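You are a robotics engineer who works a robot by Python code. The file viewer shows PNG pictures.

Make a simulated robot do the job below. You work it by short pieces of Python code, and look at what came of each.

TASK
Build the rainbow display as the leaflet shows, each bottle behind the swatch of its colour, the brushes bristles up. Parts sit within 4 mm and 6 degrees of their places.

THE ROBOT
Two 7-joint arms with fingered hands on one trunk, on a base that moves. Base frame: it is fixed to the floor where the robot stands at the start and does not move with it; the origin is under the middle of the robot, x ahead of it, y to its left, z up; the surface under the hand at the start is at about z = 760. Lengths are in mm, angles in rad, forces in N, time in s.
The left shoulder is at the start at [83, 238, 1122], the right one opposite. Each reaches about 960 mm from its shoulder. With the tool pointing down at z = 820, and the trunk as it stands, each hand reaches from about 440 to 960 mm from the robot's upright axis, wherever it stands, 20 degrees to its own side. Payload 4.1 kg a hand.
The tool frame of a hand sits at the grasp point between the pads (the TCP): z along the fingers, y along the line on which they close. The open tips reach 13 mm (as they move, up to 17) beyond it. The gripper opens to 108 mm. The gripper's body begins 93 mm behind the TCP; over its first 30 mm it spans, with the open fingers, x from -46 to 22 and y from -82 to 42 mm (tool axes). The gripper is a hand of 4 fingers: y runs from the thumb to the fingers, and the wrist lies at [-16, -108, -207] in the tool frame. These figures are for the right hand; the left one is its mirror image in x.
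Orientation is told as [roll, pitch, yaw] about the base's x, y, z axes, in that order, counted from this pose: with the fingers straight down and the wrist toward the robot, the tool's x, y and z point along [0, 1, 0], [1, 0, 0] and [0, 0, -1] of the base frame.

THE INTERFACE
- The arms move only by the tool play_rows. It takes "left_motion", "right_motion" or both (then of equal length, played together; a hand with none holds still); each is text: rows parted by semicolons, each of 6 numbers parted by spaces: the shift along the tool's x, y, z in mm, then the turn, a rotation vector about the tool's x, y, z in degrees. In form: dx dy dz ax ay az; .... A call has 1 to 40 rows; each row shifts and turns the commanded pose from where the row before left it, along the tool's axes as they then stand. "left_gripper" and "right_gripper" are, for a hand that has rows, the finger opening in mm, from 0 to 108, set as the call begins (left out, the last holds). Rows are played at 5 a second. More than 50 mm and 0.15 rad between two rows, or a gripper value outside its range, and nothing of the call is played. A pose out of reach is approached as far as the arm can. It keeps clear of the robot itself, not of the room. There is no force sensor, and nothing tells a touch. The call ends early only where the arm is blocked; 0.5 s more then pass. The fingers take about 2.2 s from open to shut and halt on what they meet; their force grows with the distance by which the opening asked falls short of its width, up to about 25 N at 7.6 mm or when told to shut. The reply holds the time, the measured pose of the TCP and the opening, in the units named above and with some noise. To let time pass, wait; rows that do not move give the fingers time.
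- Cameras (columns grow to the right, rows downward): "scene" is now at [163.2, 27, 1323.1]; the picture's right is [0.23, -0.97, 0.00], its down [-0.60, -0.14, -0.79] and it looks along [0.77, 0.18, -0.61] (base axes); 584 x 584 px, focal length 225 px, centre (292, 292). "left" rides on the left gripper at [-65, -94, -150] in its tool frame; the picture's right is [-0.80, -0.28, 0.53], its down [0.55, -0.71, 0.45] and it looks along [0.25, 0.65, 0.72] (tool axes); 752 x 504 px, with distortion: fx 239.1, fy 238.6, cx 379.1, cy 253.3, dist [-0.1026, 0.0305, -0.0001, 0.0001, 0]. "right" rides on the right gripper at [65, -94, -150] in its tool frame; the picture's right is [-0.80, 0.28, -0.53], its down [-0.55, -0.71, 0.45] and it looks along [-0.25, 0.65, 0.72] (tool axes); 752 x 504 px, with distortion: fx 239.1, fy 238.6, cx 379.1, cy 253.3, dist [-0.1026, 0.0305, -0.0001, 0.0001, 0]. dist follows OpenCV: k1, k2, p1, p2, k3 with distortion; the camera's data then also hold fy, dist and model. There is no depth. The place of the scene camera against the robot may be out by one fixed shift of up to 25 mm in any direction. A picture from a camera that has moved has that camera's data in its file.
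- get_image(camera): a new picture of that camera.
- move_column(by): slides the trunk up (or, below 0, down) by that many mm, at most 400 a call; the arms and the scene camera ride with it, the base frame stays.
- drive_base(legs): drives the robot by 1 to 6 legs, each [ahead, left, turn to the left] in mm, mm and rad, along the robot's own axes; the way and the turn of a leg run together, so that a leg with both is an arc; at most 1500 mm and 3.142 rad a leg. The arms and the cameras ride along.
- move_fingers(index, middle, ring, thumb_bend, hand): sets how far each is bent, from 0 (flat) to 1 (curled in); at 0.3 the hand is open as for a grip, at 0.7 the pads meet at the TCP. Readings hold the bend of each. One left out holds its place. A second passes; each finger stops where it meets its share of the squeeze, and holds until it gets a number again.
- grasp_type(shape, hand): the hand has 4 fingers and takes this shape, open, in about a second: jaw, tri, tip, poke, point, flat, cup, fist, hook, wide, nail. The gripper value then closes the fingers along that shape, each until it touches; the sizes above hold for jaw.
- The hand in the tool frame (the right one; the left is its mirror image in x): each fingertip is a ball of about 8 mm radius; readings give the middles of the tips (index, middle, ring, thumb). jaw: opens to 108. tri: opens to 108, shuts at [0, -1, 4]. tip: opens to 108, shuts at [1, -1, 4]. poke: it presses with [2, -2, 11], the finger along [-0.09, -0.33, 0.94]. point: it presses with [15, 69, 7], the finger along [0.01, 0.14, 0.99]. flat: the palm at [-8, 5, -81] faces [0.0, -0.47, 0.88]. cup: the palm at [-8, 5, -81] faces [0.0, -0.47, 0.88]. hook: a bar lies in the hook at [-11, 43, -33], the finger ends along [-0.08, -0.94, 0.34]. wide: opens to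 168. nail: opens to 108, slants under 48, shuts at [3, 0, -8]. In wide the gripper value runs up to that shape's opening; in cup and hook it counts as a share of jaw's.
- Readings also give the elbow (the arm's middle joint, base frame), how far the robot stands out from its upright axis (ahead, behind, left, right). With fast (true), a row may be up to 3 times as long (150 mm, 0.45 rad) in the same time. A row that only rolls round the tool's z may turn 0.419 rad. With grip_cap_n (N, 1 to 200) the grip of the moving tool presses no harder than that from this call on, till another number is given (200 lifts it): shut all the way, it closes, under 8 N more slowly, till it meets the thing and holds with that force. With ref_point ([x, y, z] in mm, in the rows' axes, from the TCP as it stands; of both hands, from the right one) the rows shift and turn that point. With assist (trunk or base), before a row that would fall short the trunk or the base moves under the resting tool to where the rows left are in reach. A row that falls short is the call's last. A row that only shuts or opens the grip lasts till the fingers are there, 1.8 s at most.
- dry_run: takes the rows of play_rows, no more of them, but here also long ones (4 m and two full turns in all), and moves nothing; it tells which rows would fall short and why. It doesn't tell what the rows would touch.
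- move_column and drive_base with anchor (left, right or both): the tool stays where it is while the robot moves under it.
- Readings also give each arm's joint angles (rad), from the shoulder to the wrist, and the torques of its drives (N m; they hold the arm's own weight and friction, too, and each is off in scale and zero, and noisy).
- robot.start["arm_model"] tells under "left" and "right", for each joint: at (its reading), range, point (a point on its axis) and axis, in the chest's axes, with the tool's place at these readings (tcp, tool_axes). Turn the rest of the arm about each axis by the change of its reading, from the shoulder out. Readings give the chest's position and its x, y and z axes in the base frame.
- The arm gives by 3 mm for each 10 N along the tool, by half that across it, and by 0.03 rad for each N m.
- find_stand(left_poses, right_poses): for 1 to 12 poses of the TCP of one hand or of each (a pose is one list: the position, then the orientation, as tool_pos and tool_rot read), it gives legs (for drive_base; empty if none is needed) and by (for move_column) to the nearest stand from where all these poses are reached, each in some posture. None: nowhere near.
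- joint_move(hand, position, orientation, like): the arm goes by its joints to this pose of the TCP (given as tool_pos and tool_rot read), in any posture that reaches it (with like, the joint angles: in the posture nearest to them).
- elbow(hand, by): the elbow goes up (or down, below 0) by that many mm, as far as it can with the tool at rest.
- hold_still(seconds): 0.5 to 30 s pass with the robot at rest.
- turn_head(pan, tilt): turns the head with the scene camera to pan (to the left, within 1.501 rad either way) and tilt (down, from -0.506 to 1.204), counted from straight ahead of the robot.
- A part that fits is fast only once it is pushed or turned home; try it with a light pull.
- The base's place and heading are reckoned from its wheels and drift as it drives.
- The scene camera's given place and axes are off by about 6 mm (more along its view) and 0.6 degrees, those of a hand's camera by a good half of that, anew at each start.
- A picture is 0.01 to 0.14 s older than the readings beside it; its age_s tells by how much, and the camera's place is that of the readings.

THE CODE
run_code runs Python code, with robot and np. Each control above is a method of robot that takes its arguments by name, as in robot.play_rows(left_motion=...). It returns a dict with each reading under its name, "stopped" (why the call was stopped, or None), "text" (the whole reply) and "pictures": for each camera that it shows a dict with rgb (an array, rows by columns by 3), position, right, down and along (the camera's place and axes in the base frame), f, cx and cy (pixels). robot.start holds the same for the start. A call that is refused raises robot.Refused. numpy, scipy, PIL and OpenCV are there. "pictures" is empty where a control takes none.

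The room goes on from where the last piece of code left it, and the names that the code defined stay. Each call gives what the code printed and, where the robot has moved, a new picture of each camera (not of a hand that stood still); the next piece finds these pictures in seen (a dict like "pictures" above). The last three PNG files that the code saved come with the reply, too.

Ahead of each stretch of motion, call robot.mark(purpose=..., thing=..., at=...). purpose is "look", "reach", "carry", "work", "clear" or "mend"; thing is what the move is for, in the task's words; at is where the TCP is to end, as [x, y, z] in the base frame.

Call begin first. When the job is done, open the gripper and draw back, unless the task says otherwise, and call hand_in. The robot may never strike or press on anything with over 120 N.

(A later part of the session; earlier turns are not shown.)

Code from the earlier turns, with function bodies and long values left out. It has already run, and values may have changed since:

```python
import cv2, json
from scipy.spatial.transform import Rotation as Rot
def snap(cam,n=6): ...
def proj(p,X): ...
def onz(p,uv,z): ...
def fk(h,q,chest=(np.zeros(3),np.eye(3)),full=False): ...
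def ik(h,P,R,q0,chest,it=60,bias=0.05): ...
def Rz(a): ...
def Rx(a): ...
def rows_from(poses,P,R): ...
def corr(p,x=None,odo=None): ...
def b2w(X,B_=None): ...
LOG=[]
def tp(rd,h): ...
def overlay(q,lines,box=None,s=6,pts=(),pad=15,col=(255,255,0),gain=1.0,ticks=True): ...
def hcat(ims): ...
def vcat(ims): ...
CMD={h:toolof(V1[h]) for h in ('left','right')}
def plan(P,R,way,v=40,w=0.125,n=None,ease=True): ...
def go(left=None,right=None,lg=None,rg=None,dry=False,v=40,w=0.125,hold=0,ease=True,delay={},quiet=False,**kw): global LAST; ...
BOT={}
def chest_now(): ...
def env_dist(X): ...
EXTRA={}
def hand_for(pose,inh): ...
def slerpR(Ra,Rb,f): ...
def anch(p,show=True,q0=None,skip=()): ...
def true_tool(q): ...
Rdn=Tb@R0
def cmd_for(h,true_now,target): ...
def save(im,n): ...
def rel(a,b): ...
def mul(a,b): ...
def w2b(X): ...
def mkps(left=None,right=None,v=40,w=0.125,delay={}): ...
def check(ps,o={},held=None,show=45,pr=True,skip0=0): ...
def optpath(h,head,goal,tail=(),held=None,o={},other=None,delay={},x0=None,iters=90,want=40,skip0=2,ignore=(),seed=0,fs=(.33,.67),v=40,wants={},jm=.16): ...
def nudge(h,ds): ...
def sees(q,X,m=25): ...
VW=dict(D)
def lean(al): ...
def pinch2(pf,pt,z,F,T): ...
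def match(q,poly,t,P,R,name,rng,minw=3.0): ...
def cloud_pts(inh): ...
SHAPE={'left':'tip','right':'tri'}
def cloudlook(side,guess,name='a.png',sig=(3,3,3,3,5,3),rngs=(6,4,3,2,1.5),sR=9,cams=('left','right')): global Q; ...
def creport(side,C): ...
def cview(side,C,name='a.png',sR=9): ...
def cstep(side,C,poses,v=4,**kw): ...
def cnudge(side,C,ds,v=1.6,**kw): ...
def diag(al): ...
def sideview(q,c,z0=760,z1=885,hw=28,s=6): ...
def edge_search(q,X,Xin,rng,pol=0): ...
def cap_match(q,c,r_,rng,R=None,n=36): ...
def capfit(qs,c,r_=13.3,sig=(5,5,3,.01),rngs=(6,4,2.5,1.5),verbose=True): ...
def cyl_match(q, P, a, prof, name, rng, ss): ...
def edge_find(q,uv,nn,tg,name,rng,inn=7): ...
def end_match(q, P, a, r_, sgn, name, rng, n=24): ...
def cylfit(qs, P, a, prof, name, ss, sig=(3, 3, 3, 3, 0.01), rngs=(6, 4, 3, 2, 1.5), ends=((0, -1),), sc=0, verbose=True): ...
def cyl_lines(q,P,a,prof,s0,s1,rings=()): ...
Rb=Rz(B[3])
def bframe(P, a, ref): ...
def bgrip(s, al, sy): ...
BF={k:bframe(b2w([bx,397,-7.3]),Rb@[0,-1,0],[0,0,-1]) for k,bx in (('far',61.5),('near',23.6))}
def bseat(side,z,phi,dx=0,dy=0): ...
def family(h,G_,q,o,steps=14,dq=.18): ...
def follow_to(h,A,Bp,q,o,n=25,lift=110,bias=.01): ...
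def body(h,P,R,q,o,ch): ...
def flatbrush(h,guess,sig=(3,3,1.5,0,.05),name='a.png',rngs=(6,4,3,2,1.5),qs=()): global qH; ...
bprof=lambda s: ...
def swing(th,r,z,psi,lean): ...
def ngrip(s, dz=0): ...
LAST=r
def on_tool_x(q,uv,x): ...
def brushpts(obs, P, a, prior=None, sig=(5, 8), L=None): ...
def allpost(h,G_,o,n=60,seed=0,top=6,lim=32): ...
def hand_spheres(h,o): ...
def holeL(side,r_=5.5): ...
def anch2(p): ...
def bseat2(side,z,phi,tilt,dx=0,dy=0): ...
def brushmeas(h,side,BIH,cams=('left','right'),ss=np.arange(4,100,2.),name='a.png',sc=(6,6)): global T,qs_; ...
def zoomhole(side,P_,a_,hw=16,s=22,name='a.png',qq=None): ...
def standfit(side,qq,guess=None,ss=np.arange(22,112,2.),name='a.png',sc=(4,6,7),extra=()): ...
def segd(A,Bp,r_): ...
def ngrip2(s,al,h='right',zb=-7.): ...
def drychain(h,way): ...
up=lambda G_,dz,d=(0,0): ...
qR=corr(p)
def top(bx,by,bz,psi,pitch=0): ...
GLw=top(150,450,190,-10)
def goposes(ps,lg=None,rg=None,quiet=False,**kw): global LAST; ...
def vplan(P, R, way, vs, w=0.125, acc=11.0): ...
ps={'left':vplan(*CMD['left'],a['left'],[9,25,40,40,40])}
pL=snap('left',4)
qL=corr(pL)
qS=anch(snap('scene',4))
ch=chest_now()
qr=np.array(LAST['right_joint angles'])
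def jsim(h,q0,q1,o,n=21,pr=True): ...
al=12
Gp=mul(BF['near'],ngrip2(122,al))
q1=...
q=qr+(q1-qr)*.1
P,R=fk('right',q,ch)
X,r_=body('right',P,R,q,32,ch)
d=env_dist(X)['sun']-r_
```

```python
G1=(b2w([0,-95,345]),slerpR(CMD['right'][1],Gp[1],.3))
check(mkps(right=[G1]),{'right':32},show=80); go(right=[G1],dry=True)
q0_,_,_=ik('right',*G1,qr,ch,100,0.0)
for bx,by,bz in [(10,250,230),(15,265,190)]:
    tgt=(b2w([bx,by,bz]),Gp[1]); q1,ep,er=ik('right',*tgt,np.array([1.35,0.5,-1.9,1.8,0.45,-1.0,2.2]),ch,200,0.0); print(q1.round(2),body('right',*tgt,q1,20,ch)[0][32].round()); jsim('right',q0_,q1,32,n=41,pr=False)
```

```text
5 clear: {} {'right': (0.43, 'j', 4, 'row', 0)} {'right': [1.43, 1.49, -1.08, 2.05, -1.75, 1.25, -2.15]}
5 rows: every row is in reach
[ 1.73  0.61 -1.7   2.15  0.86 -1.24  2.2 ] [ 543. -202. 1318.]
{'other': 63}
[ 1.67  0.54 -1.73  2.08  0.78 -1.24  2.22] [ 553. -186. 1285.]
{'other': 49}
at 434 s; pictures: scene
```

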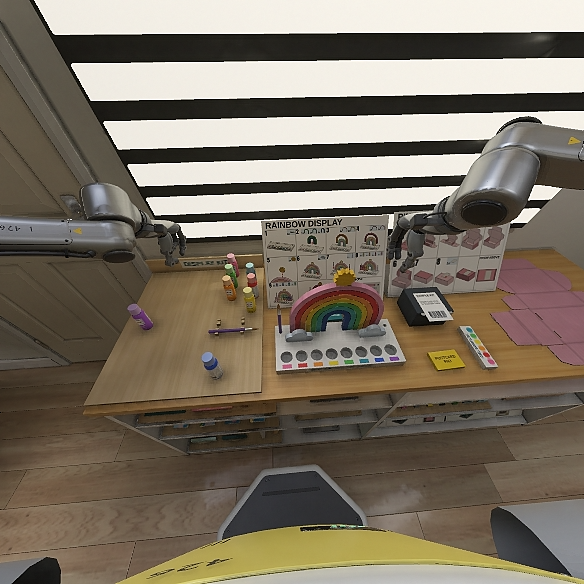

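```python
def rpy(R):
    R0_=np.array([[0,1,0],[1,0,0],[0,0,-1.]]).T
    return Rot.from_matrix(R@R0_.T).as_euler('xyz')
print(rpy(tp(LAST,'right')[1]),LAST['right_tool_rot'])
tgt=(b2w([10,235,305]),Gp[1]); q1,ep,er=ik('right',*tgt,np.array([1.35,0.5,-1.9,1.8,0.45,-1.0,2.2]),ch,200,0.0); print(q1.round(2),body('right',*tgt,q1,20,ch)[0][32].round()); jsim('right',q0_,q1,32,n=41,pr=False)
robot.mark(purpose='reach',thing='brush',at=[float(x) for x in Gp[0]])
r=go(right=[G1])
try:
    r=robot.joint_move(hand='right',position=[float(x) for x in tgt[0]],orientation=[float(x) for x in rpy(tgt[1])],like=[float(x) for x in q1]); LAST=r; LOG.append(r); CMD['right']=tgt
    print(r['text'][:300]); print(w2b(tp(r,'right')[0]).round(1),np.round(r['right_joint angles'],2),r['right_elbow'],np.degrees(Rot.from_matrix(tp(r,'right')[1]@tgt[1].T).as_rotvec()))
except robot.Refused as e: print('refused',e)
```

```text
[ 0.    0.   -0.11] [0.001, 0.0, -0.114]
[ 1.87  0.71 -1.63  2.19  1.04 -1.22  2.12] [ 519. -220. 1377.]
{}
right t 435.3 pos [ 633.3 -171.  1134.6] err [-2.3   0.52  0.4 ] rot err [-0.15 -0.39  0.01] w 31.1 elbow [309.1, -446.6, 1327.7] q [ 1.42  1.5  -1.07  2.07 -1.75  1.24 -2.14]
t: 440.4
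left_tool_pos: [847.2, 354.1, 978.7]
left_tool_rot: [-0.001, -0.005, -0.287]
left_width: 20.7
left_shape: nail
left_bend: [0.7, 0.93, 0.95, 0.29]
left_fingertips: [[-1.7, 19.5, -7.3], [10.2, -4.4, -50.7], [26.9, -7.9, -60.4], [0.1, -18.5, -9.6]]
left_joint angles: [1.468, 1.25, -1.73, 1.922
[  9.9 235.6 304.1] [ 1.81  0.72 -1.58  2.22  1.01 -1.28  2.12] [523.1, -225.8, 1365.5] [ 0.12 -0.24  0.18]
at 440 s; pictures: scene, right
```

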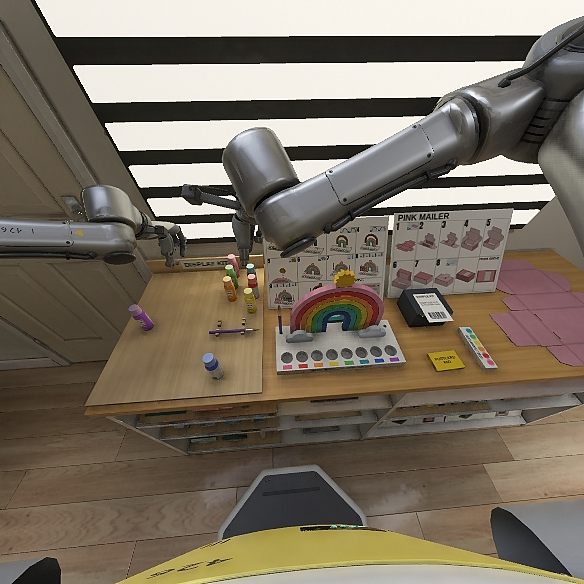

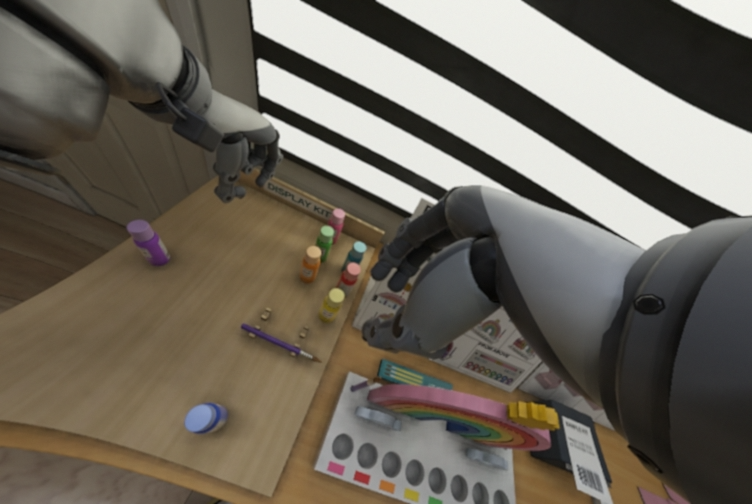

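```python
r=robot.grasp_type(shape='nail',hand='right'); LAST=r; LOG.append(r); SHAPE['right']='nail'; print(np.array(r['right_fingertips']).round(1))
for phi in (20,26):
    Gs=mul(bseat(-1,-19.5,phi),ngrip2(122,al))
    for nm,mid in [('over',[(b2w([10,200,270]),slerpR(Gp[1],Gs[1],.1)),(b2w([20,0,340]),slerpR(Gp[1],Gs[1],.4)),(b2w([0,-170,300]),slerpR(Gp[1],Gs[1],.85))]),
               ('over late',[(b2w([10,200,270]),slerpR(Gp[1],Gs[1],.0)),(b2w([20,0,310]),slerpR(Gp[1],Gs[1],.1)),(b2w([20,-190,270]),slerpR(Gp[1],Gs[1],.5))])]:
        print(phi,nm); way=[up(Gp,120),Gp,up(Gp,140)]+mid+[up(Gs,60),Gs]; drychain('right',way)
        check({'right':plan(*CMD['right'],way)},{'right':20},show=35)
```

```text
[[  2.   57.7   4. ]
 [-10.5  -4.7 -48.7]
 [-27.   -8.1 -59.2]
 [ -7.  -60.    1.7]]
20 over
every row is in reach
right fingertips at the last pose, as now bent (base frame): [[624.0, -185.0, 889.0], [592.0, -258.0, 912.0], [584.0, -262.0, 931.0], [651.0, -300.0, 899.0]]
38 clear: {'right-yellow': (29, 8, 2), 'right-table': (8, 8, 0), 'right-rainbow': (11, 37, 1), 'right-sun': (21, 8, 31), 'right-brushN': (4, 8, 0), 'right-brushL': (22, 8, 21)} {'right': (0.02, 'j', 4, 'row', 20)} {'right': [1.03, 1.45, -1.81, 1.66, -2.39, -0.84, 2.2]}
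20 over late
every row is in reach
right fingertips at the last pose, as now bent (base frame): [[624.0, -185.0, 889.0], [592.0, -258.0, 912.0], [585.0, -262.0, 931.0], [652.0, -300.0, 899.0]]
42 clear: {'right-yellow': (29, 8, 2), 'right-table': (6, 8, 0), 'right-rainbow': (11, 41, 1), 'right-sun': (21, 8, 31), 'right-brushN': (4, 8, 0), 'right-brushL': (22, 8, 21)} {'right': (0.05, 'j', 4, 'row', 23)} {'right': [-0.07, 0.68, 0.03, 1.6, -1.06, 1.03, 0.19]}
26 over
every row is in reach
right fingertips at the last pose, as now bent (base frame): [[618.0, -186.0, 889.0], [593.0, -261.0, 912.0], [587.0, -267.0, 931.0], [657.0, -297.0, 899.0]]
38 clear: {'right-yellow': (29, 8, 2), 'right-table': (6, 8, 0), 'right-rainbow': (12, 37, 0), 'right-sun': (21, 8, 31), 'right-brushN': (4, 8, 0), 'right-brushL': (22, 8, 21)} {'right': (0.02, 'j', 4, 'row', 20)} {'right': [-0.03, 0.72, -0.0, 1.53, -1.0, 1.14, 0.14]}
26 over late
every row is in reach
right fingertips at the last pose, as now bent (base frame): [[618.0, -186.0, 889.0], [593.0, -261.0, 912.0], [587.0, -267.0, 931.0], [657.0, -297.0, 899.0]]
42 clear: {'right-yellow': (29, 7, 2), 'right-table': (8, 8, 0), 'right-rainbow': (12, 41, 0), 'right-sun': (21, 8, 31), 'right-brushN': (4, 8, 0), 'right-brushL': (22, 8, 21)} {'right': (0.05, 'j', 4, 'row', 22)} {'right': [-0.03, 0.73, -0.01, 1.53, -0.99, 1.13, 0.13]}
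at 441 s; pictures: scene, right
```

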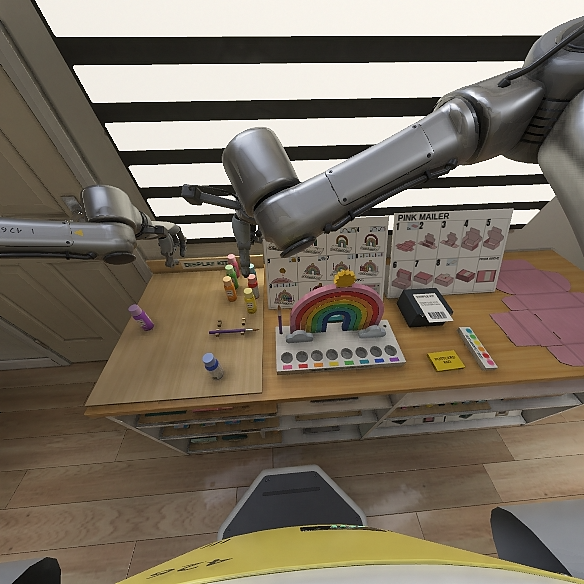

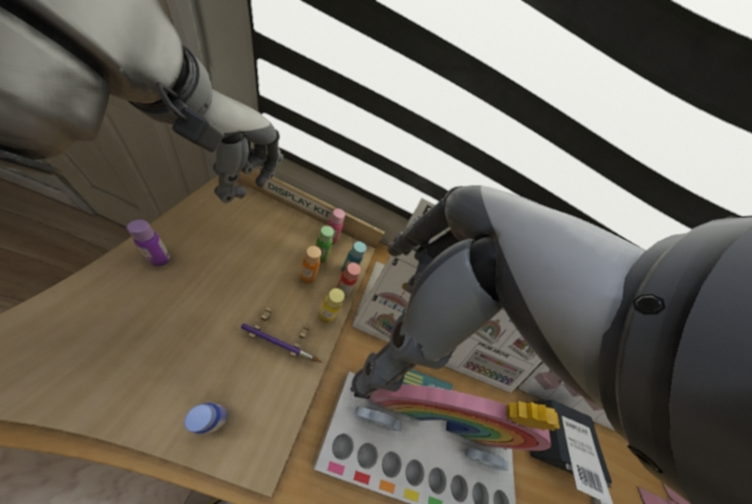

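```python
ps={'right':vplan(*CMD['right'],[up(Gp,150,(0,-8)),up(Gp,30)],[36,24])}
check(ps,{'right':40},show=50)
r=goposes(ps,rg=20)
print(np.array(r['right_fingertips']).round(1))
X,r_=body('right',*tp(r,'right'),np.array(r['right_joint angles']),20,chest_now()); print({k:(round((d-r_).min()),int((d-r_).argmin())) for k,d in env_dist(X).items() if (d-r_).min()<60})
pR=snap('right',4); qR=anch(pR); qL=corr(snap('left',4)); T=true_tool(qR)
Bn=BF['near']
save(hcat([overlay(q,cyl_lines(q,Bn[0],Bn[1][:,2],bprof,0,160,(0,114,138,160)),s=s_,gain=1.3,pad=30) for q,s_ in ((qR,4),(qL,4))]),'a.png')
```

```text
13 clear: {'right-yellow': (21, 10, 1), 'right-table': (35, 12, 0), 'right-rainbow': (46, 12, 30), 'right-sun': (22, 12, 30), 'right-brushN': (26, 12, 0), 'right-brushL': (22, 12, 21)} {'right': (0.32, 'j', 4, 'row', 0)} {'right': [1.3, 0.38, -1.81, 1.79, 0.43, -1.18, 2.2]}
right t 444.3 pos [ 23.  275.6  15.7] err [-0.46  1.15  0.26] rot err [-0.04 -0.11  0.18] w 20.0 elbow [552.9, -159.4, 1148.8] q [ 1.37  0.38 -1.88  1.82  0.45 -1.15  2.28]
[[  2.3  17.7  -7.1]
 [ -8.9  -3.8 -50.9]
 [-27.3  -8.6 -59.5]
 [  0.1 -18.6  -9.1]]
{'yellow': (30, 2), 'table': (35, 0), 'rainbow': (54, 30), 'sun': (25, 30), 'brushN': (20, 0), 'brushL': (23, 21)}
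right only 0 holes
at 444 s; pictures: scene, right, a.png
```

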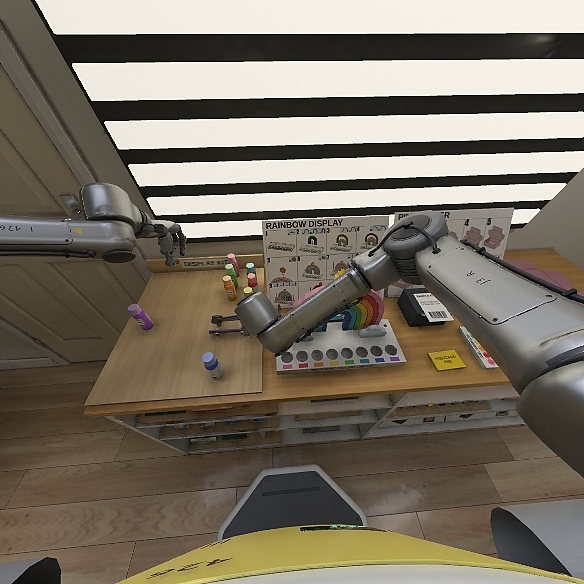

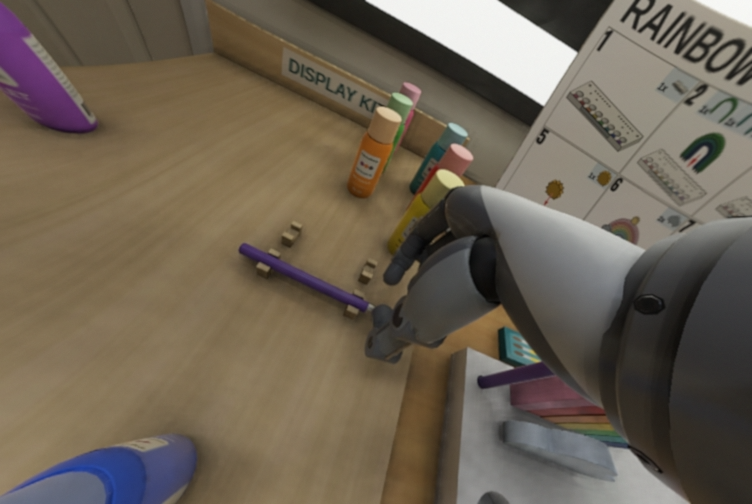

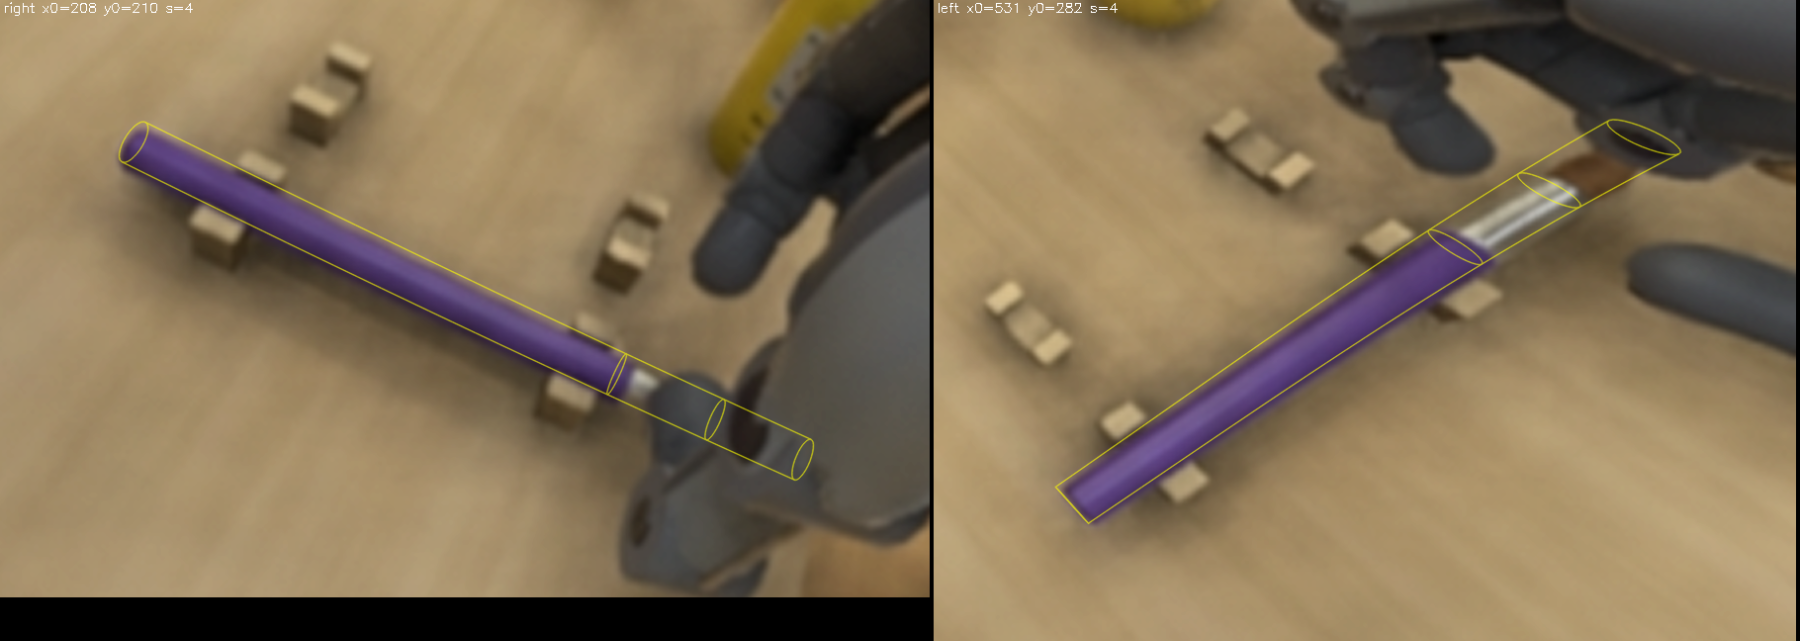

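```python
P_,a_=cylfit([qR],Bn[0],Bn[1][:,2],lambda s:4.6+0*s,'brush',np.arange(34,97,2.),sig=(1.,1,.7,0,.2),rngs=(3,2,1.5),sc=100)
c_=P_+100*a_; d_=c_-qR['position']; c_=qR['position']+d_*(Bn[0][2]-qR['position'][2])/d_[2]; print(w2b(c_),w2b(Bn[0]+100*Bn[1][:,2]),(Rb.T@a_).round(3))
Bn2=bframe(c_-100*Bn[1][:,2],Bn[1][:,2],[0,0,-1])
Gp=mul(Bn2,ngrip2(124,al,zb=-7.5))
r=go(right=[cmd_for('right',T,up(Gp,14,(0,-1))),cmd_for('right',T,Gp)],v=9)
print(np.array(r['right_fingertips']).round(1),r['right_joint torques'])
qR=corr(snap('right',4)); qL=corr(snap('left',4)); T=true_tool(qR)
print((np.array(r['right_fingertips'])@T[1].T+T[0]-Bn2[0])@Bn2[1])
save(hcat([overlay(q,cyl_lines(q,Bn2[0],Bn2[1][:,2],bprof,70,160,(114,138,160)),s=s_,gain=1.3,pad=35) for q,s_ in ((qR,5),(qL,5))]),'a.png')
```

```text
brush n [63] med 0.12 d [0.  0.2 0. ] [ 0.1 -0.1] dr -0.27 sd [0.67 0.67 0.57] [0.46 0.46]
[ 23.4  297.01  -7.3 ] [ 23.6 297.   -7.3] [ 0. -1.  0.]
right t 445.8 pos [702.4 190.4 773.7] err [-1.12 -0.46 -0.27] rot err [-0.03 -0.14  0.16] w 20.1 elbow [546.7, -156.4, 1131.0] q [ 1.32  0.35 -1.91  1.74  0.4  -1.11  2.29]
[[  2.3  17.7  -7.1]
 [ -8.9  -3.8 -50.9]
 [-27.3  -8.6 -59.5]
 [  0.1 -18.6  -9.1]] [24.58, 3.97, 9.57, 2.23, -2.08, -0.4, 0.14]
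[[  1.14  19.77 123.67]
 [-39.35  -1.77 143.72]
 [-43.95  -6.55 163.51]
 [ -0.29 -16.52 126.3 ]]
at 446 s; pictures: scene, right, a.png
```

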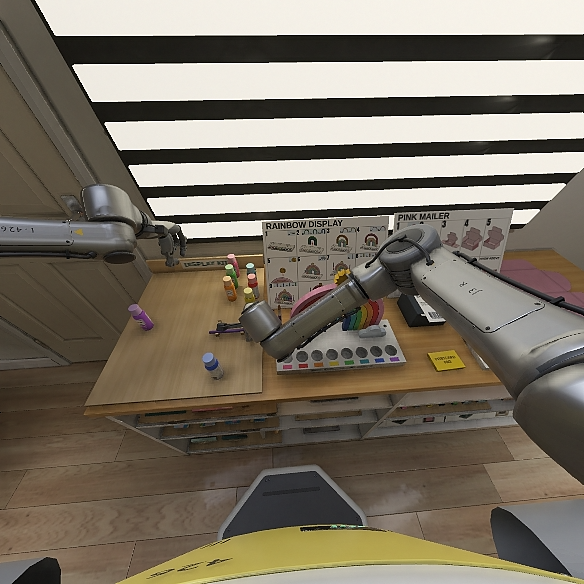

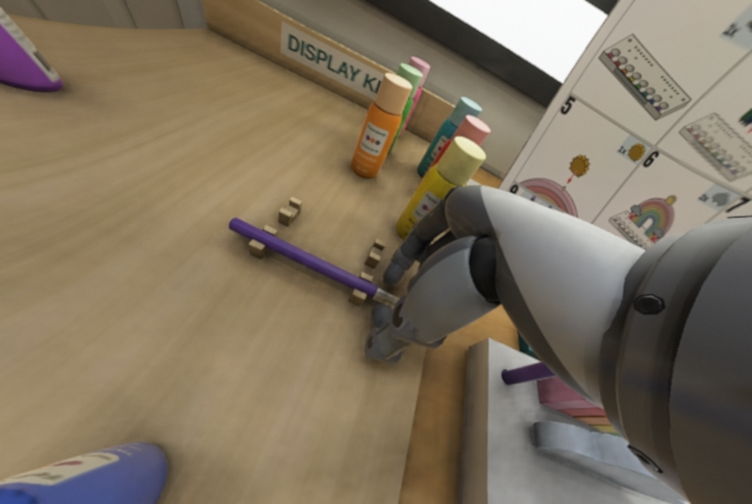

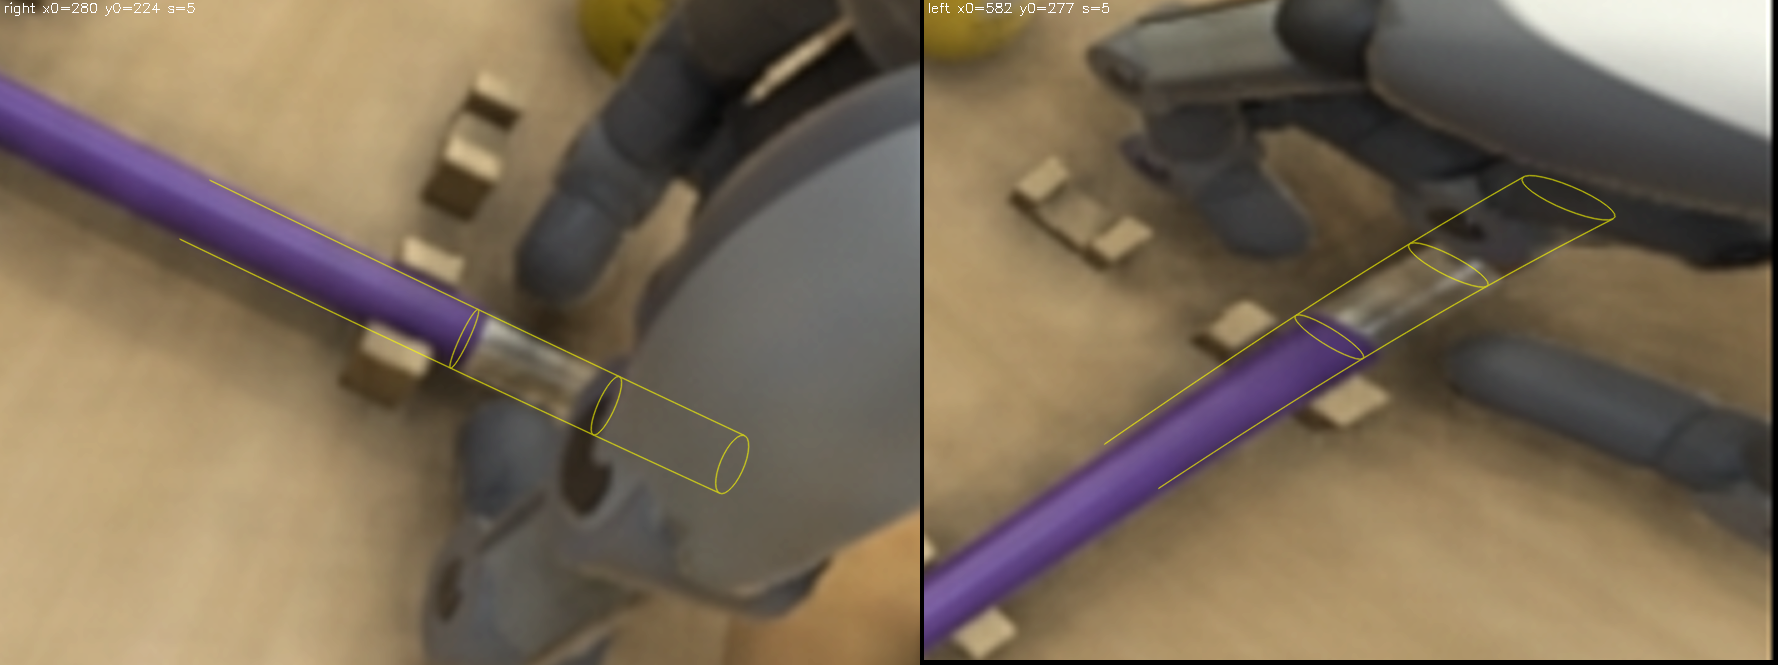

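```python
W=nudge('right',[(-2.0,0,0.5)])[0]
r=goposes({'right':[W]*6},rg=0,grip_cap_n=5); print(np.array(r['right_fingertips']).round(1))
qR=corr(snap('right',3)); T0=true_tool(qR); print((np.array(r['right_fingertips'])@T0[1].T+T0[0]-Bn2[0])@Bn2[1])
save(overlay(qR,cyl_lines(qR,Bn2[0],Bn2[1][:,2],bprof,0,160,(0,114,138,160)),s=5,gain=1.3,pad=35),'a.png')
```

```text
right t 447.5 pos [ 22.4 272.3 -14. ] err [-1.13 -0.4   0.73] rot err [-0.03 -0.14  0.16] w 4.5 elbow [548.5, -155.3, 1129.5] q [ 1.32  0.35 -1.91  1.75  0.39 -1.12  2.29]
[[  3.3  11.4  -6.5]
 [ -9.6  -4.5 -59.6]
 [-26.9  -7.1 -66.6]
 [  1.8 -10.6  -8.8]]
[[  0.48   9.68 122.27]
 [-48.73  -6.24 145.99]
 [-51.97  -8.79 164.38]
 [ -1.41 -12.31 124.28]]
at 447 s; pictures: scene, right, a.png
```

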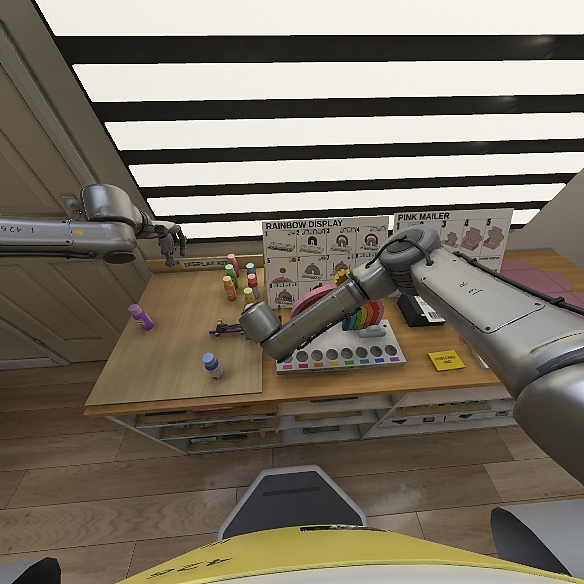

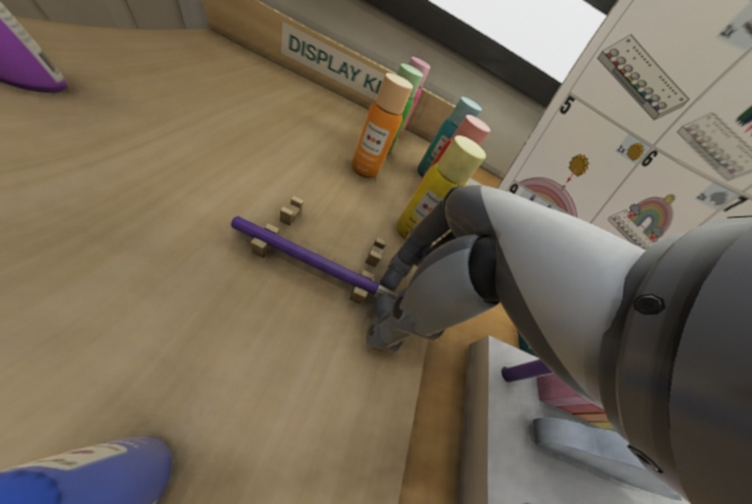

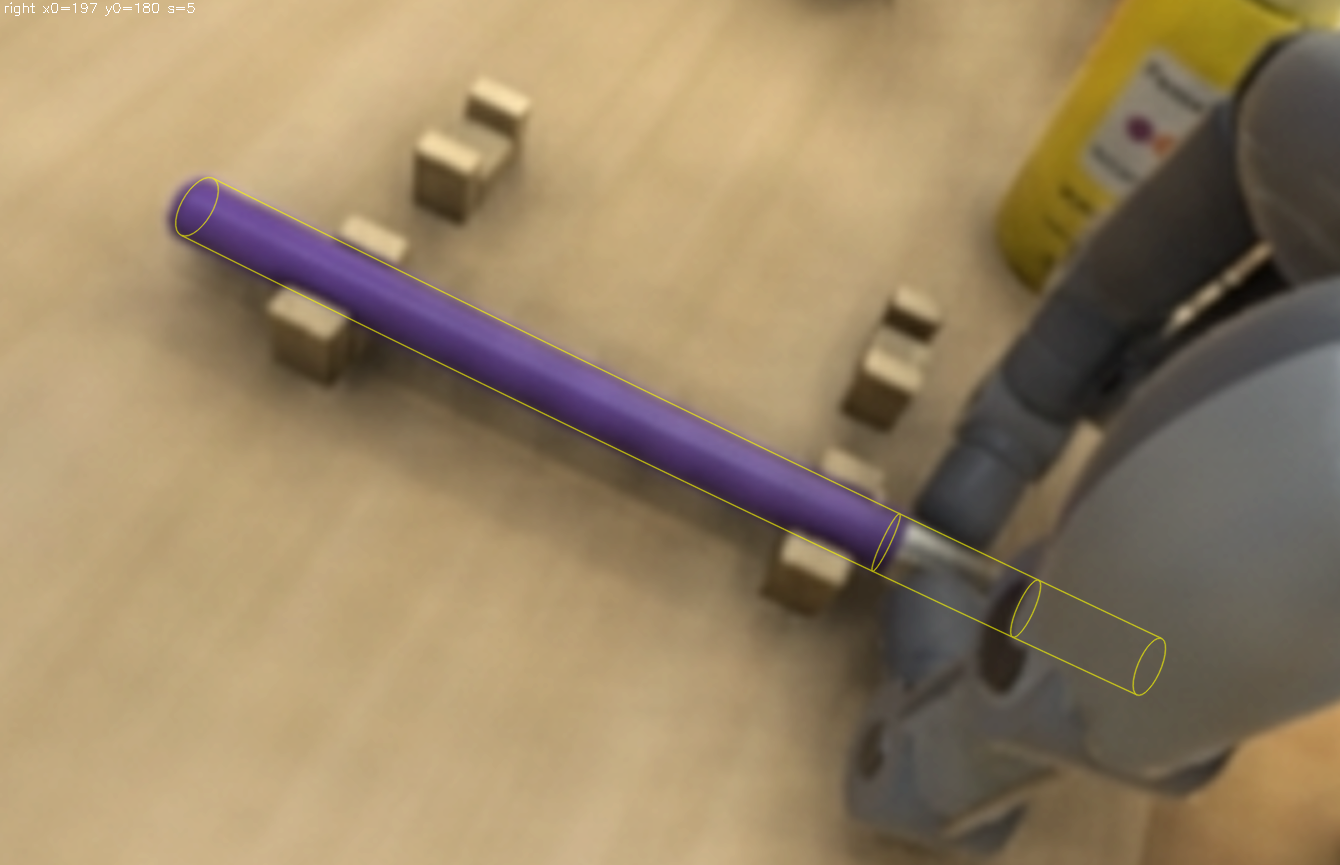

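```python
robot.mark(purpose='carry',thing='brush',at=[float(x) for x in mul(bseat(-1,-19.5,22),ngrip2(124,al))[0]])
r=go(right=nudge('right',[(0,0,35)]),v=8); print(np.array(r['right_fingertips']).round(1))
qR=corr(snap('right',4)); qL=corr(snap('left',4)); T=true_tool(qR)
BIH=rel(T0,Bn2); Bh=mul(T,BIH)
P_,a_=cylfit([qR,qL],Bh[0],Bh[1][:,2],lambda s:4.55+0*s,'brush',np.arange(4,112,2.),sig=(1.5,1,8,0,.2),rngs=(14,10,6,4,2,1.5),sc=123)
print(((P_+123*a_-T[0])@T[1]).round(1),(a_@T[1]).round(3),w2b(P_).round(1))
save(hcat([overlay(q,cyl_lines(q,P_,a_,bprof,0,160,(0,114,138,160)),s=s_,gain=1.3,pad=30) for q,s_ in ((qR,4),(qL,4))]),'a.png')
```

```text
right t 449.4 pos [701.5 191.  809.8] err [-0.03 -0.1   0.33] rot err [-0.03 -0.14  0.16] w 4.7 elbow [553.1, -164.0, 1153.2] q [ 1.38  0.39 -1.88  1.83  0.45 -1.15  2.28]
[[  3.3  11.4  -6.5]
 [ -9.4  -3.2 -60.6]
 [-26.2  -5.1 -68.6]
 [  1.4 -10.   -8.5]]
  brush n [116, 115] med 0.07 d [ 1.6 -1.7 -0.4] [3.6 0.6] dr 0.12 sd [0.08 0.14 0.15] [0.11 0.07]
[ 3.5  0.7 -9.1] [-0.96  0.01 -0.27] [ 21.8 396.8  21.9]
at 449 s; pictures: scene, right, a.png
```

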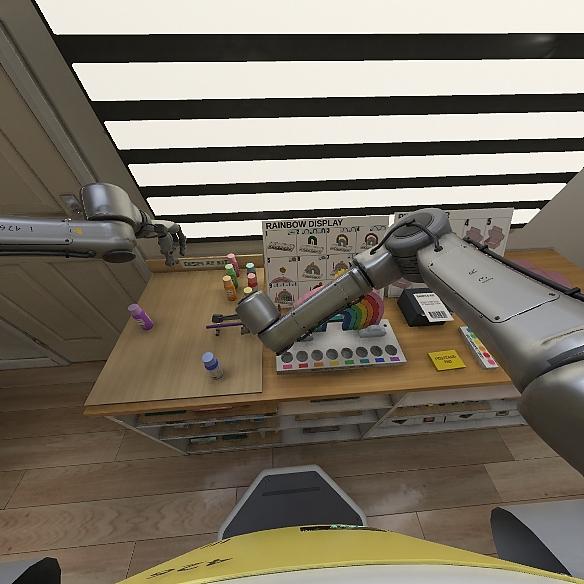

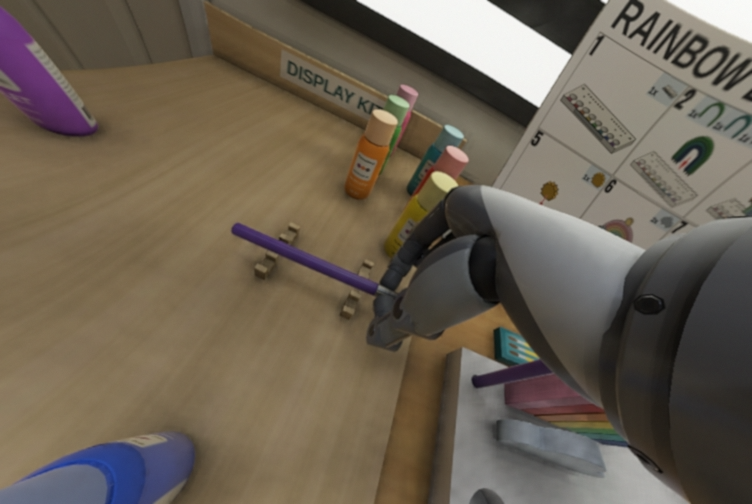

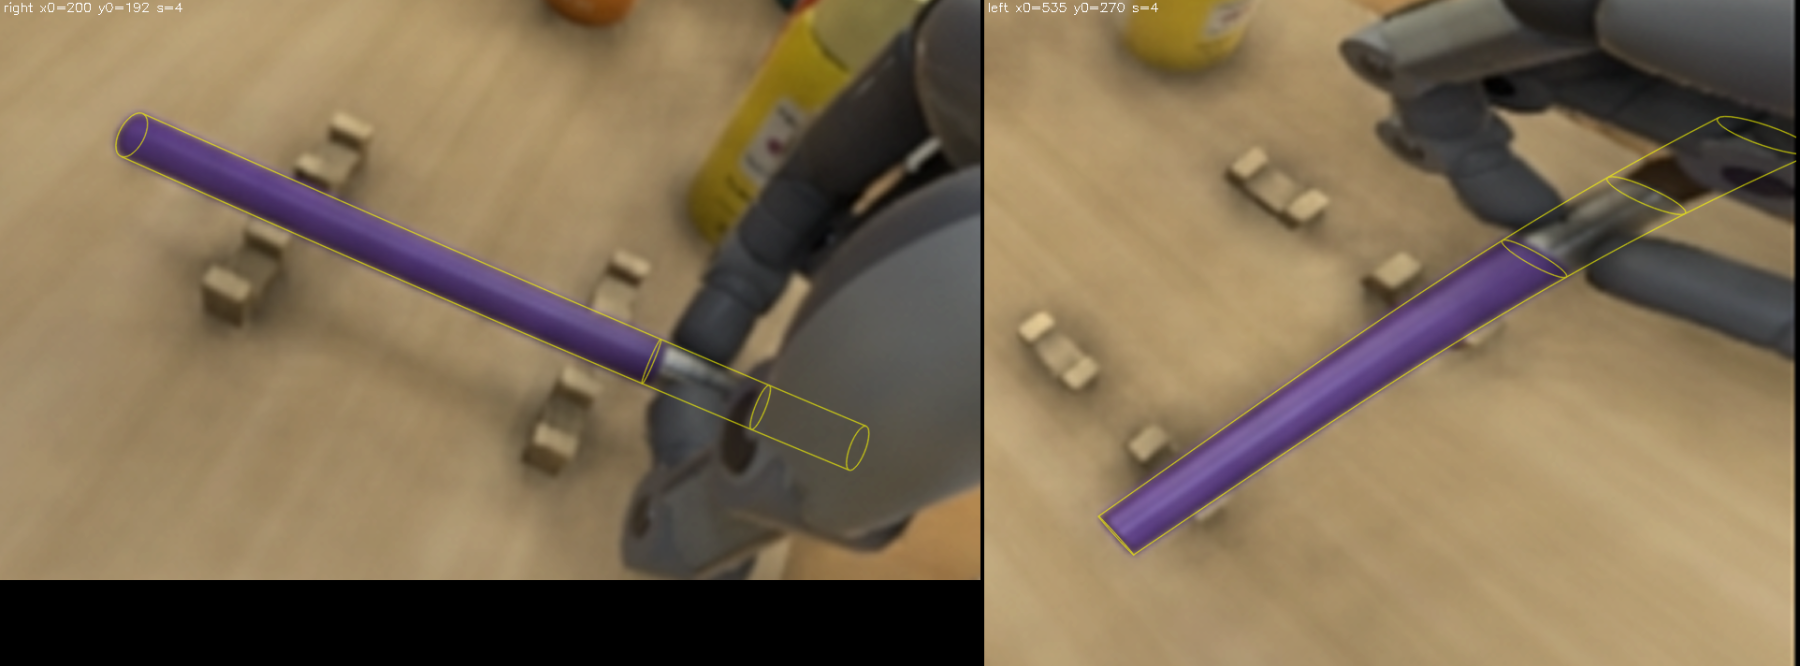

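```python
BIHR=rel(T,bframe(P_,a_,T[1][:,2])); VW['RB']=qR; VW['LB']=qL
def unwrap(q,c,r_=16.5,z0=775,z1=848,s=2):
    # angle 0 = facing the robot (-bx), positive = turned to the left seen from above (ccw)
    th=np.radians(np.arange(-180,180,1.)); zz=np.arange(z1,z0,-1/s); n=(np.stack([-np.cos(th),-np.sin(th),0*th],1)@Rb.T)
    X=np.array([c[0],c[1],0])+r_*n[None]+zz[:,None,None]*np.array([0,0,1.]); uv=proj(q,X.reshape(-1,3)).reshape(len(zz),len(th),2).astype(np.float32)
    im=cv2.remap(q['rgb'],uv[...,0],uv[...,1],cv2.INTER_CUBIC); v=q['position']-X; vis=(v*n[None]).sum(2)/np.linalg.norm(v[...,:2],axis=2)>.12
    vis&=((X-q['position'])@q['along'])/np.linalg.norm(v,axis=2)>.35
    im=np.ascontiguousarray(np.clip(im*1.3*vis[...,None],0,255).astype(np.uint8))
    for d in range(-180,180,45): cv2.line(im,(d+180,0),(d+180,8),(0,255,255),1); cv2.putText(im,str(d),(d+182,18),0,.33,(255,255,255),1)
    return im
qS=anch(snap('scene',6))
rows=[]
for k in ['yellow','orange','red','pink','green','teal','blue','purple']:
    rows.append(hcat([unwrap(q,BOT[k],s=1.7) for q in (qR,qL,qS)]+[unwrap(VW['qL'],BOT[k],s=1.7)]))
save(vcat(rows),'a.png')
```

```text
scene 8 holes rms 0.04 shift [ 0.08 -0.06 -0.4 ] [-0.44 -0.42 -0.19]
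at 449 s; pictures: a.png
```

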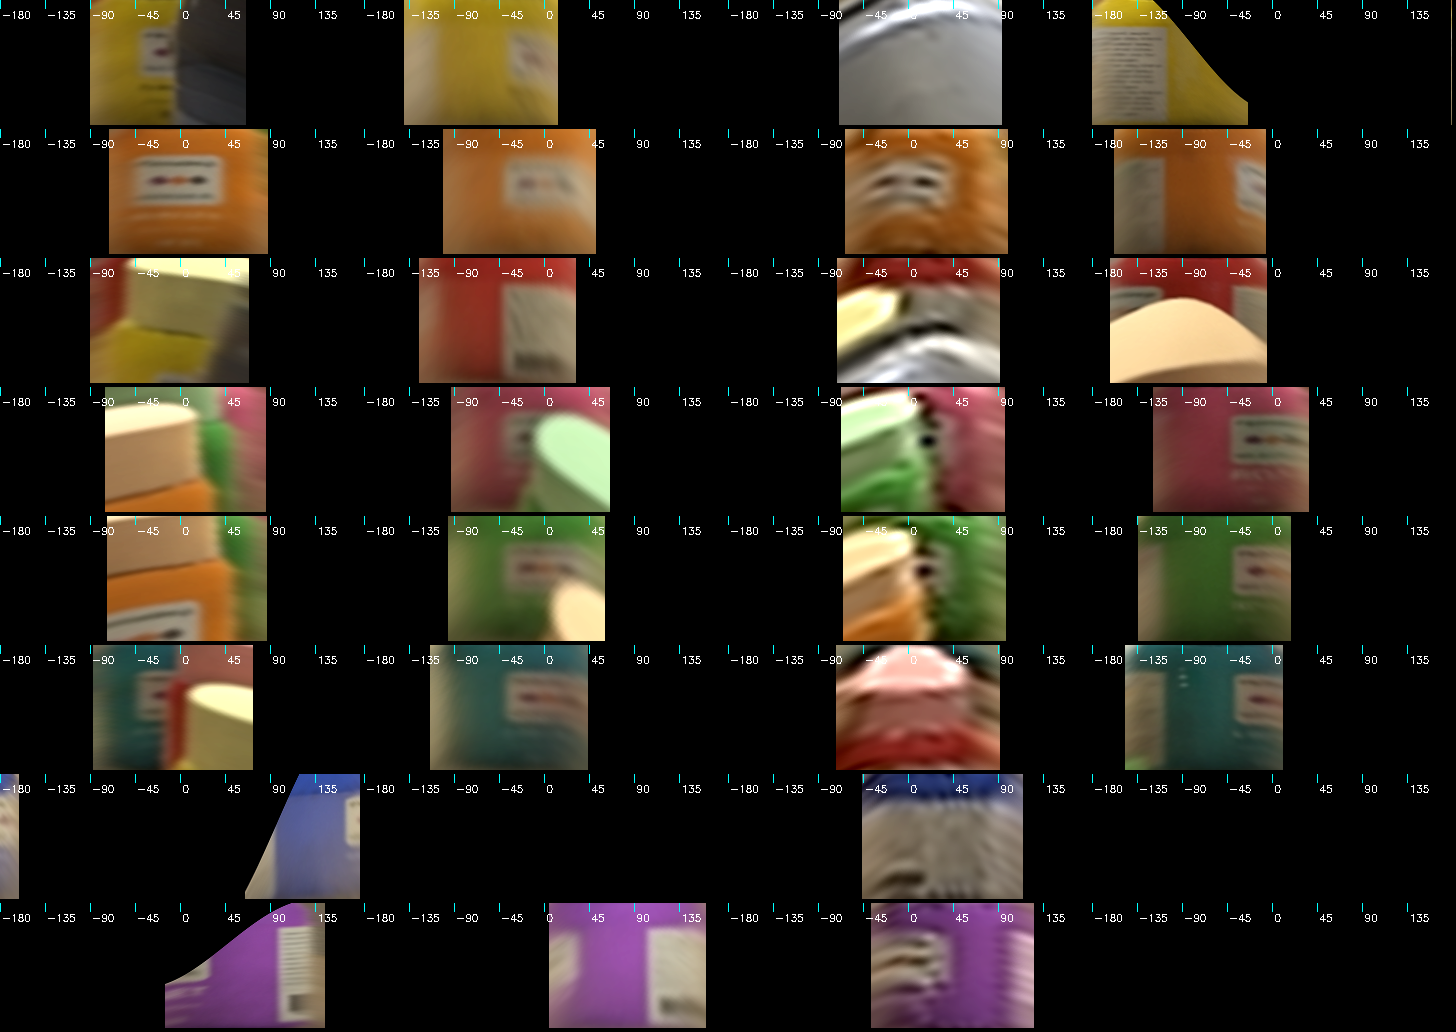

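```python
for k in BOT:
    qs3=[q for q in (qR,qL) if sees(q,BOT[k])] if 'sees' in globals() else [qL]
    try:
        print(k,end=''); c=capfit([q for q in (qL,qR) if (BOT[k]-q['position'])@q['along']/np.linalg.norm(BOT[k]-q['position'])>.45],BOT[k],sig=(3,3,.5,.01)); print('     ',w2b(c).round(1))
    except Exception as e: print('fail',e)
EXTRA.pop('brushN',None)
heldR=('right',np.array([BIHR[0]+s*BIHR[1][:,2] for s in range(0,161,16)]))
PHR=22
Gh=cmd_for('right',T,hand_for(bseat(-1,32,PHR,dy=-6),BIHR)); print(w2b(Gh[0]))
head=[up(CMD['right'],110,(0,6)),(b2w([15,215,265]),slerpR(CMD['right'][1],Gh[1],.12))]
tail_=[Gh]; goal=up(Gh,90,(0,-14))
a,b,x=optpath('right',head,goal,tail=tail_,held=heldR,o={'right':8},x0=[20,0,70,-10,20,0,90,0],iters=90,want=45,skip0=1,wants={'right-brushL':20,'right-sun':40,'held-rainbow':22,'right-rainbow':25,'held-base':30,'held-cloudR':30,'right-yellow':25},jm=.12)
```

```text
purple  cap [786.1 519.  872.4] r 13.30 n [28] med 0.24 d [-0.4  0.3  0.4]
      [ 69.5 608.3  83.2]
bluefail need at least one array to concatenate
orange  cap [860.6 242.  873.2] r 13.30 n [36, 36] med 0.19 d [-0.4  0.2  1.2]
      [175.5 341.8  84. ]
green  cap [922.2 234.7 873.4] r 13.30 n [36, 36] med 0.20 d [-0.3 -0.   1.4]
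      [237.6 341.7  84.2]
pink  cap [983.4 227.2 873.4] r 13.30 n [36, 36] med 0.20 d [-0.4 -0.3  1.4]
      [299.2 341.4  84.2]
teal  cap [913.4 160.3 873.5] r 13.30 n [36, 36] med 0.15 d [-0.6 -0.   1.5]
      [237.4 266.8  84.3]
red  cap [856.  159.1 873.4] r 13.30 n [36, 36] med 0.13 d [-0.6  0.1  1.4]
      [180.6 259.   84.2]
yellow  cap [790.2 174.9 873.2] r 13.30 n [36, 27] med 0.20 d [-0.7  0.3  1.2]
      [113.4 267.   84. ]
[  10.53 -170.71  156.09]
x [40.0, 1.0, 59.0, 3.0, 33.0, -21.0, 148.0, 1.0] cost 73.8
28 clear: {'right-yellow': (40, 1, 1), 'right-rainbow': (36, 27, 1), 'right-sun': (44, 1, 30), 'right-brushL': (43, 1, 20), 'held-base': (32, 27, 0), 'held-rainbow': (34, 27, 0), 'held-sun': (44, 18, 0), 'held-cloudR': (32, 27, 0)} {'right': (0.13, 'j', 4, 'row', 13)} {'right': [-0.04, 1.1, -0.28, 1.73, -0.63, 0.76, 0.11]}
28 rows: every row is in reach
at 449 s; pictures: scene
```

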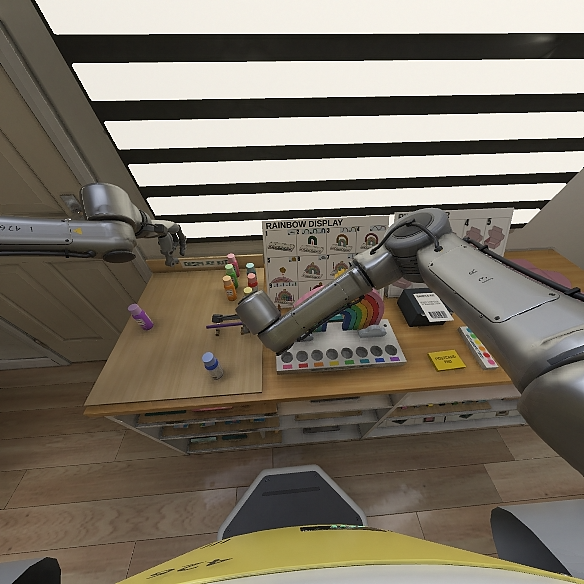

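```python
for k,c in {'orange':(175.5,341.8),'green':(237.6,341.7),'pink':(299.2,341.4),'teal':(237.4,266.8),'red':(180.6,259),'yellow':(113.4,267),'purple':(69.5,608.3)}.items(): BOT[k]=b2w([c[0],c[1],83.3])
def capgrip(c,psi,dz=0,pitch=0):   # hand on a bottle cap whose top centre is c
    R=Rz(psi)@Rdn@Rx(pitch); return np.array(c)+[0,0,-11.5+dz]-R@np.array([0,1.0,4.5]),R
r=robot.grasp_type(shape='tri',hand='left'); LAST=r; LOG.append(r); SHAPE['left']='tri'
GY=capgrip(BOT['yellow'],0)
psR=vplan(*CMD['right'],a['right'],[34,36,36,36,30,20],w=.11); nR=len(psR)
psL=vplan(*CMD['left'],[up(GY,100,(5,25)),up(GY,38)],[30,20]); psL=[CMD['left']]*(nR-len(psL)-3)+psL+[psL[-1]]*3
ps={'right':psR,'left':psL}; print(nR); b,_=check(ps,{'right':8,'left':40},heldR,show=50)
print(robot.dry_run(**{h+'_motion':rows_from(ps[h],*CMD[h]) for h in ps})['text'][:200])
```

```text
38
38 clear: {'left-red': (32, 37, 0), 'left-yellow': (24, 37, 0), 'right-yellow': (35, 0, 2), 'right-table': (48, 0, 0), 'right-rainbow': (36, 37, 1), 'right-sun': (26, 0, 30), 'right-brushL': (24, 0, 21), 'held-base': (32, 37, 0), 'held-rainbow': (34, 37, 0), 'held-sun': (43, 20, 0), 'held-cloudR': (32, 37, 0), 'held-cloudtopR': (47, 37, 0)} {'left': (0.5, 'j', 4, 'row', 29), 'right': (0.13, 'j', 4, 'row', 16)} {'right': [-0.03, 1.1, -0.28, 1.73, -0.61, 0.76, 0.1], 'left': [1.31, 0.84, -1.6, 1.95, 0.65, -1.19, 1.68]}
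every row is in reach
left fingertips at the last pose, as now bent (base frame): [[846.0, 160.0, 899.0], [848.0, 178.0, 899.0], [785.0, 202.0, 964.0], [731.0, 188.0, 901.0]]
right fingertips at the l
at 450 s; pictures: scene, left
```

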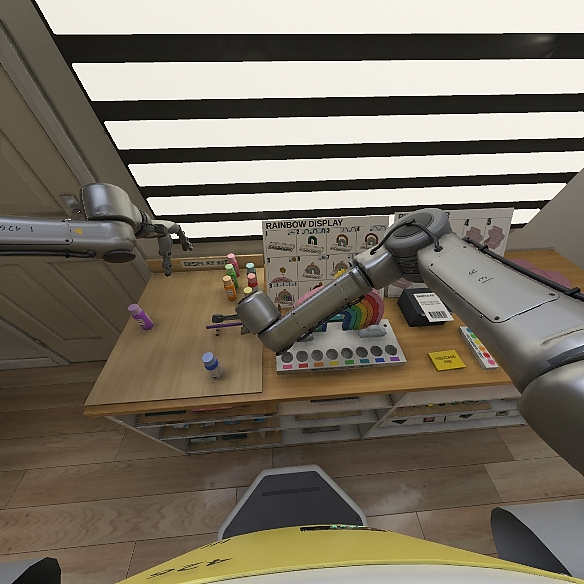

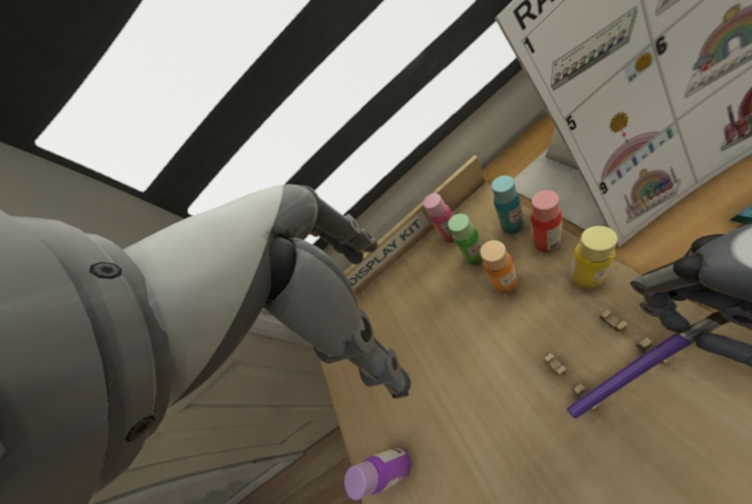

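```python
d=env_dist(np.array([b2w([150,230,100]),b2w([150,260,100]),b2w([200,230,250])])); print({k:v.round().tolist() for k,v in d.items() if v.min()<100})
print('leaflet corner',w2b(onz(qL,(617,246),767)).round())
assert max(len(v) for v in ps.values())<=40
robot.mark(purpose='carry',thing='brush',at=[float(x) for x in hand_for(bseat(-1,-19.5,PHR),BIHR)[0]])
r=goposes(ps,lg=40); print(np.array(r['right_fingertips']).round(1),np.array(r['left_fingertips']).round(1))
```

```text
{'orange': [102.0, 73.0, 194.0], 'teal': [82.0, 75.0, 171.0], 'red': [32.0, 23.0, 168.0], 'yellow': [41.0, 28.0, 185.0], 'leaflet': [36.0, 57.0, 64.0]}
leaflet corner [119. 208. -22.]
right t 459.2 pos [  11.8 -170.3  157. ] err [1.31 0.24 0.91] rot err [ 0.08 -0.06  0.01] w 4.8 elbow [142.7, -433.3, 1041.0] q [-0.04  1.1  -0.28  1.74 -0.62  0.75  0.09]
left t 459.2 pos [113.7 266.2 114.3] err [ 1.21 -0.92  0.  ] rot err [ 0.04 -0.18 -0.05] w 40.7 elbow [591.8, 515.1, 1222.9] q [ 1.39  0.84 -1.71  1.96  0.65 -1.13  1.75]
[[  2.6  10.4  -6.6]
 [ -9.4  -3.2 -60.6]
 [-26.2  -5.1 -68.6]
 [  2.2 -11.7  -8.5]] [[ -8.8  28.1   3.6]
 [ 10.1  27.8   3.5]
 [ 26.9  -7.9 -60.4]
 [  2.2 -28.1   2.9]]
at 459 s; pictures: scene, right, left
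```

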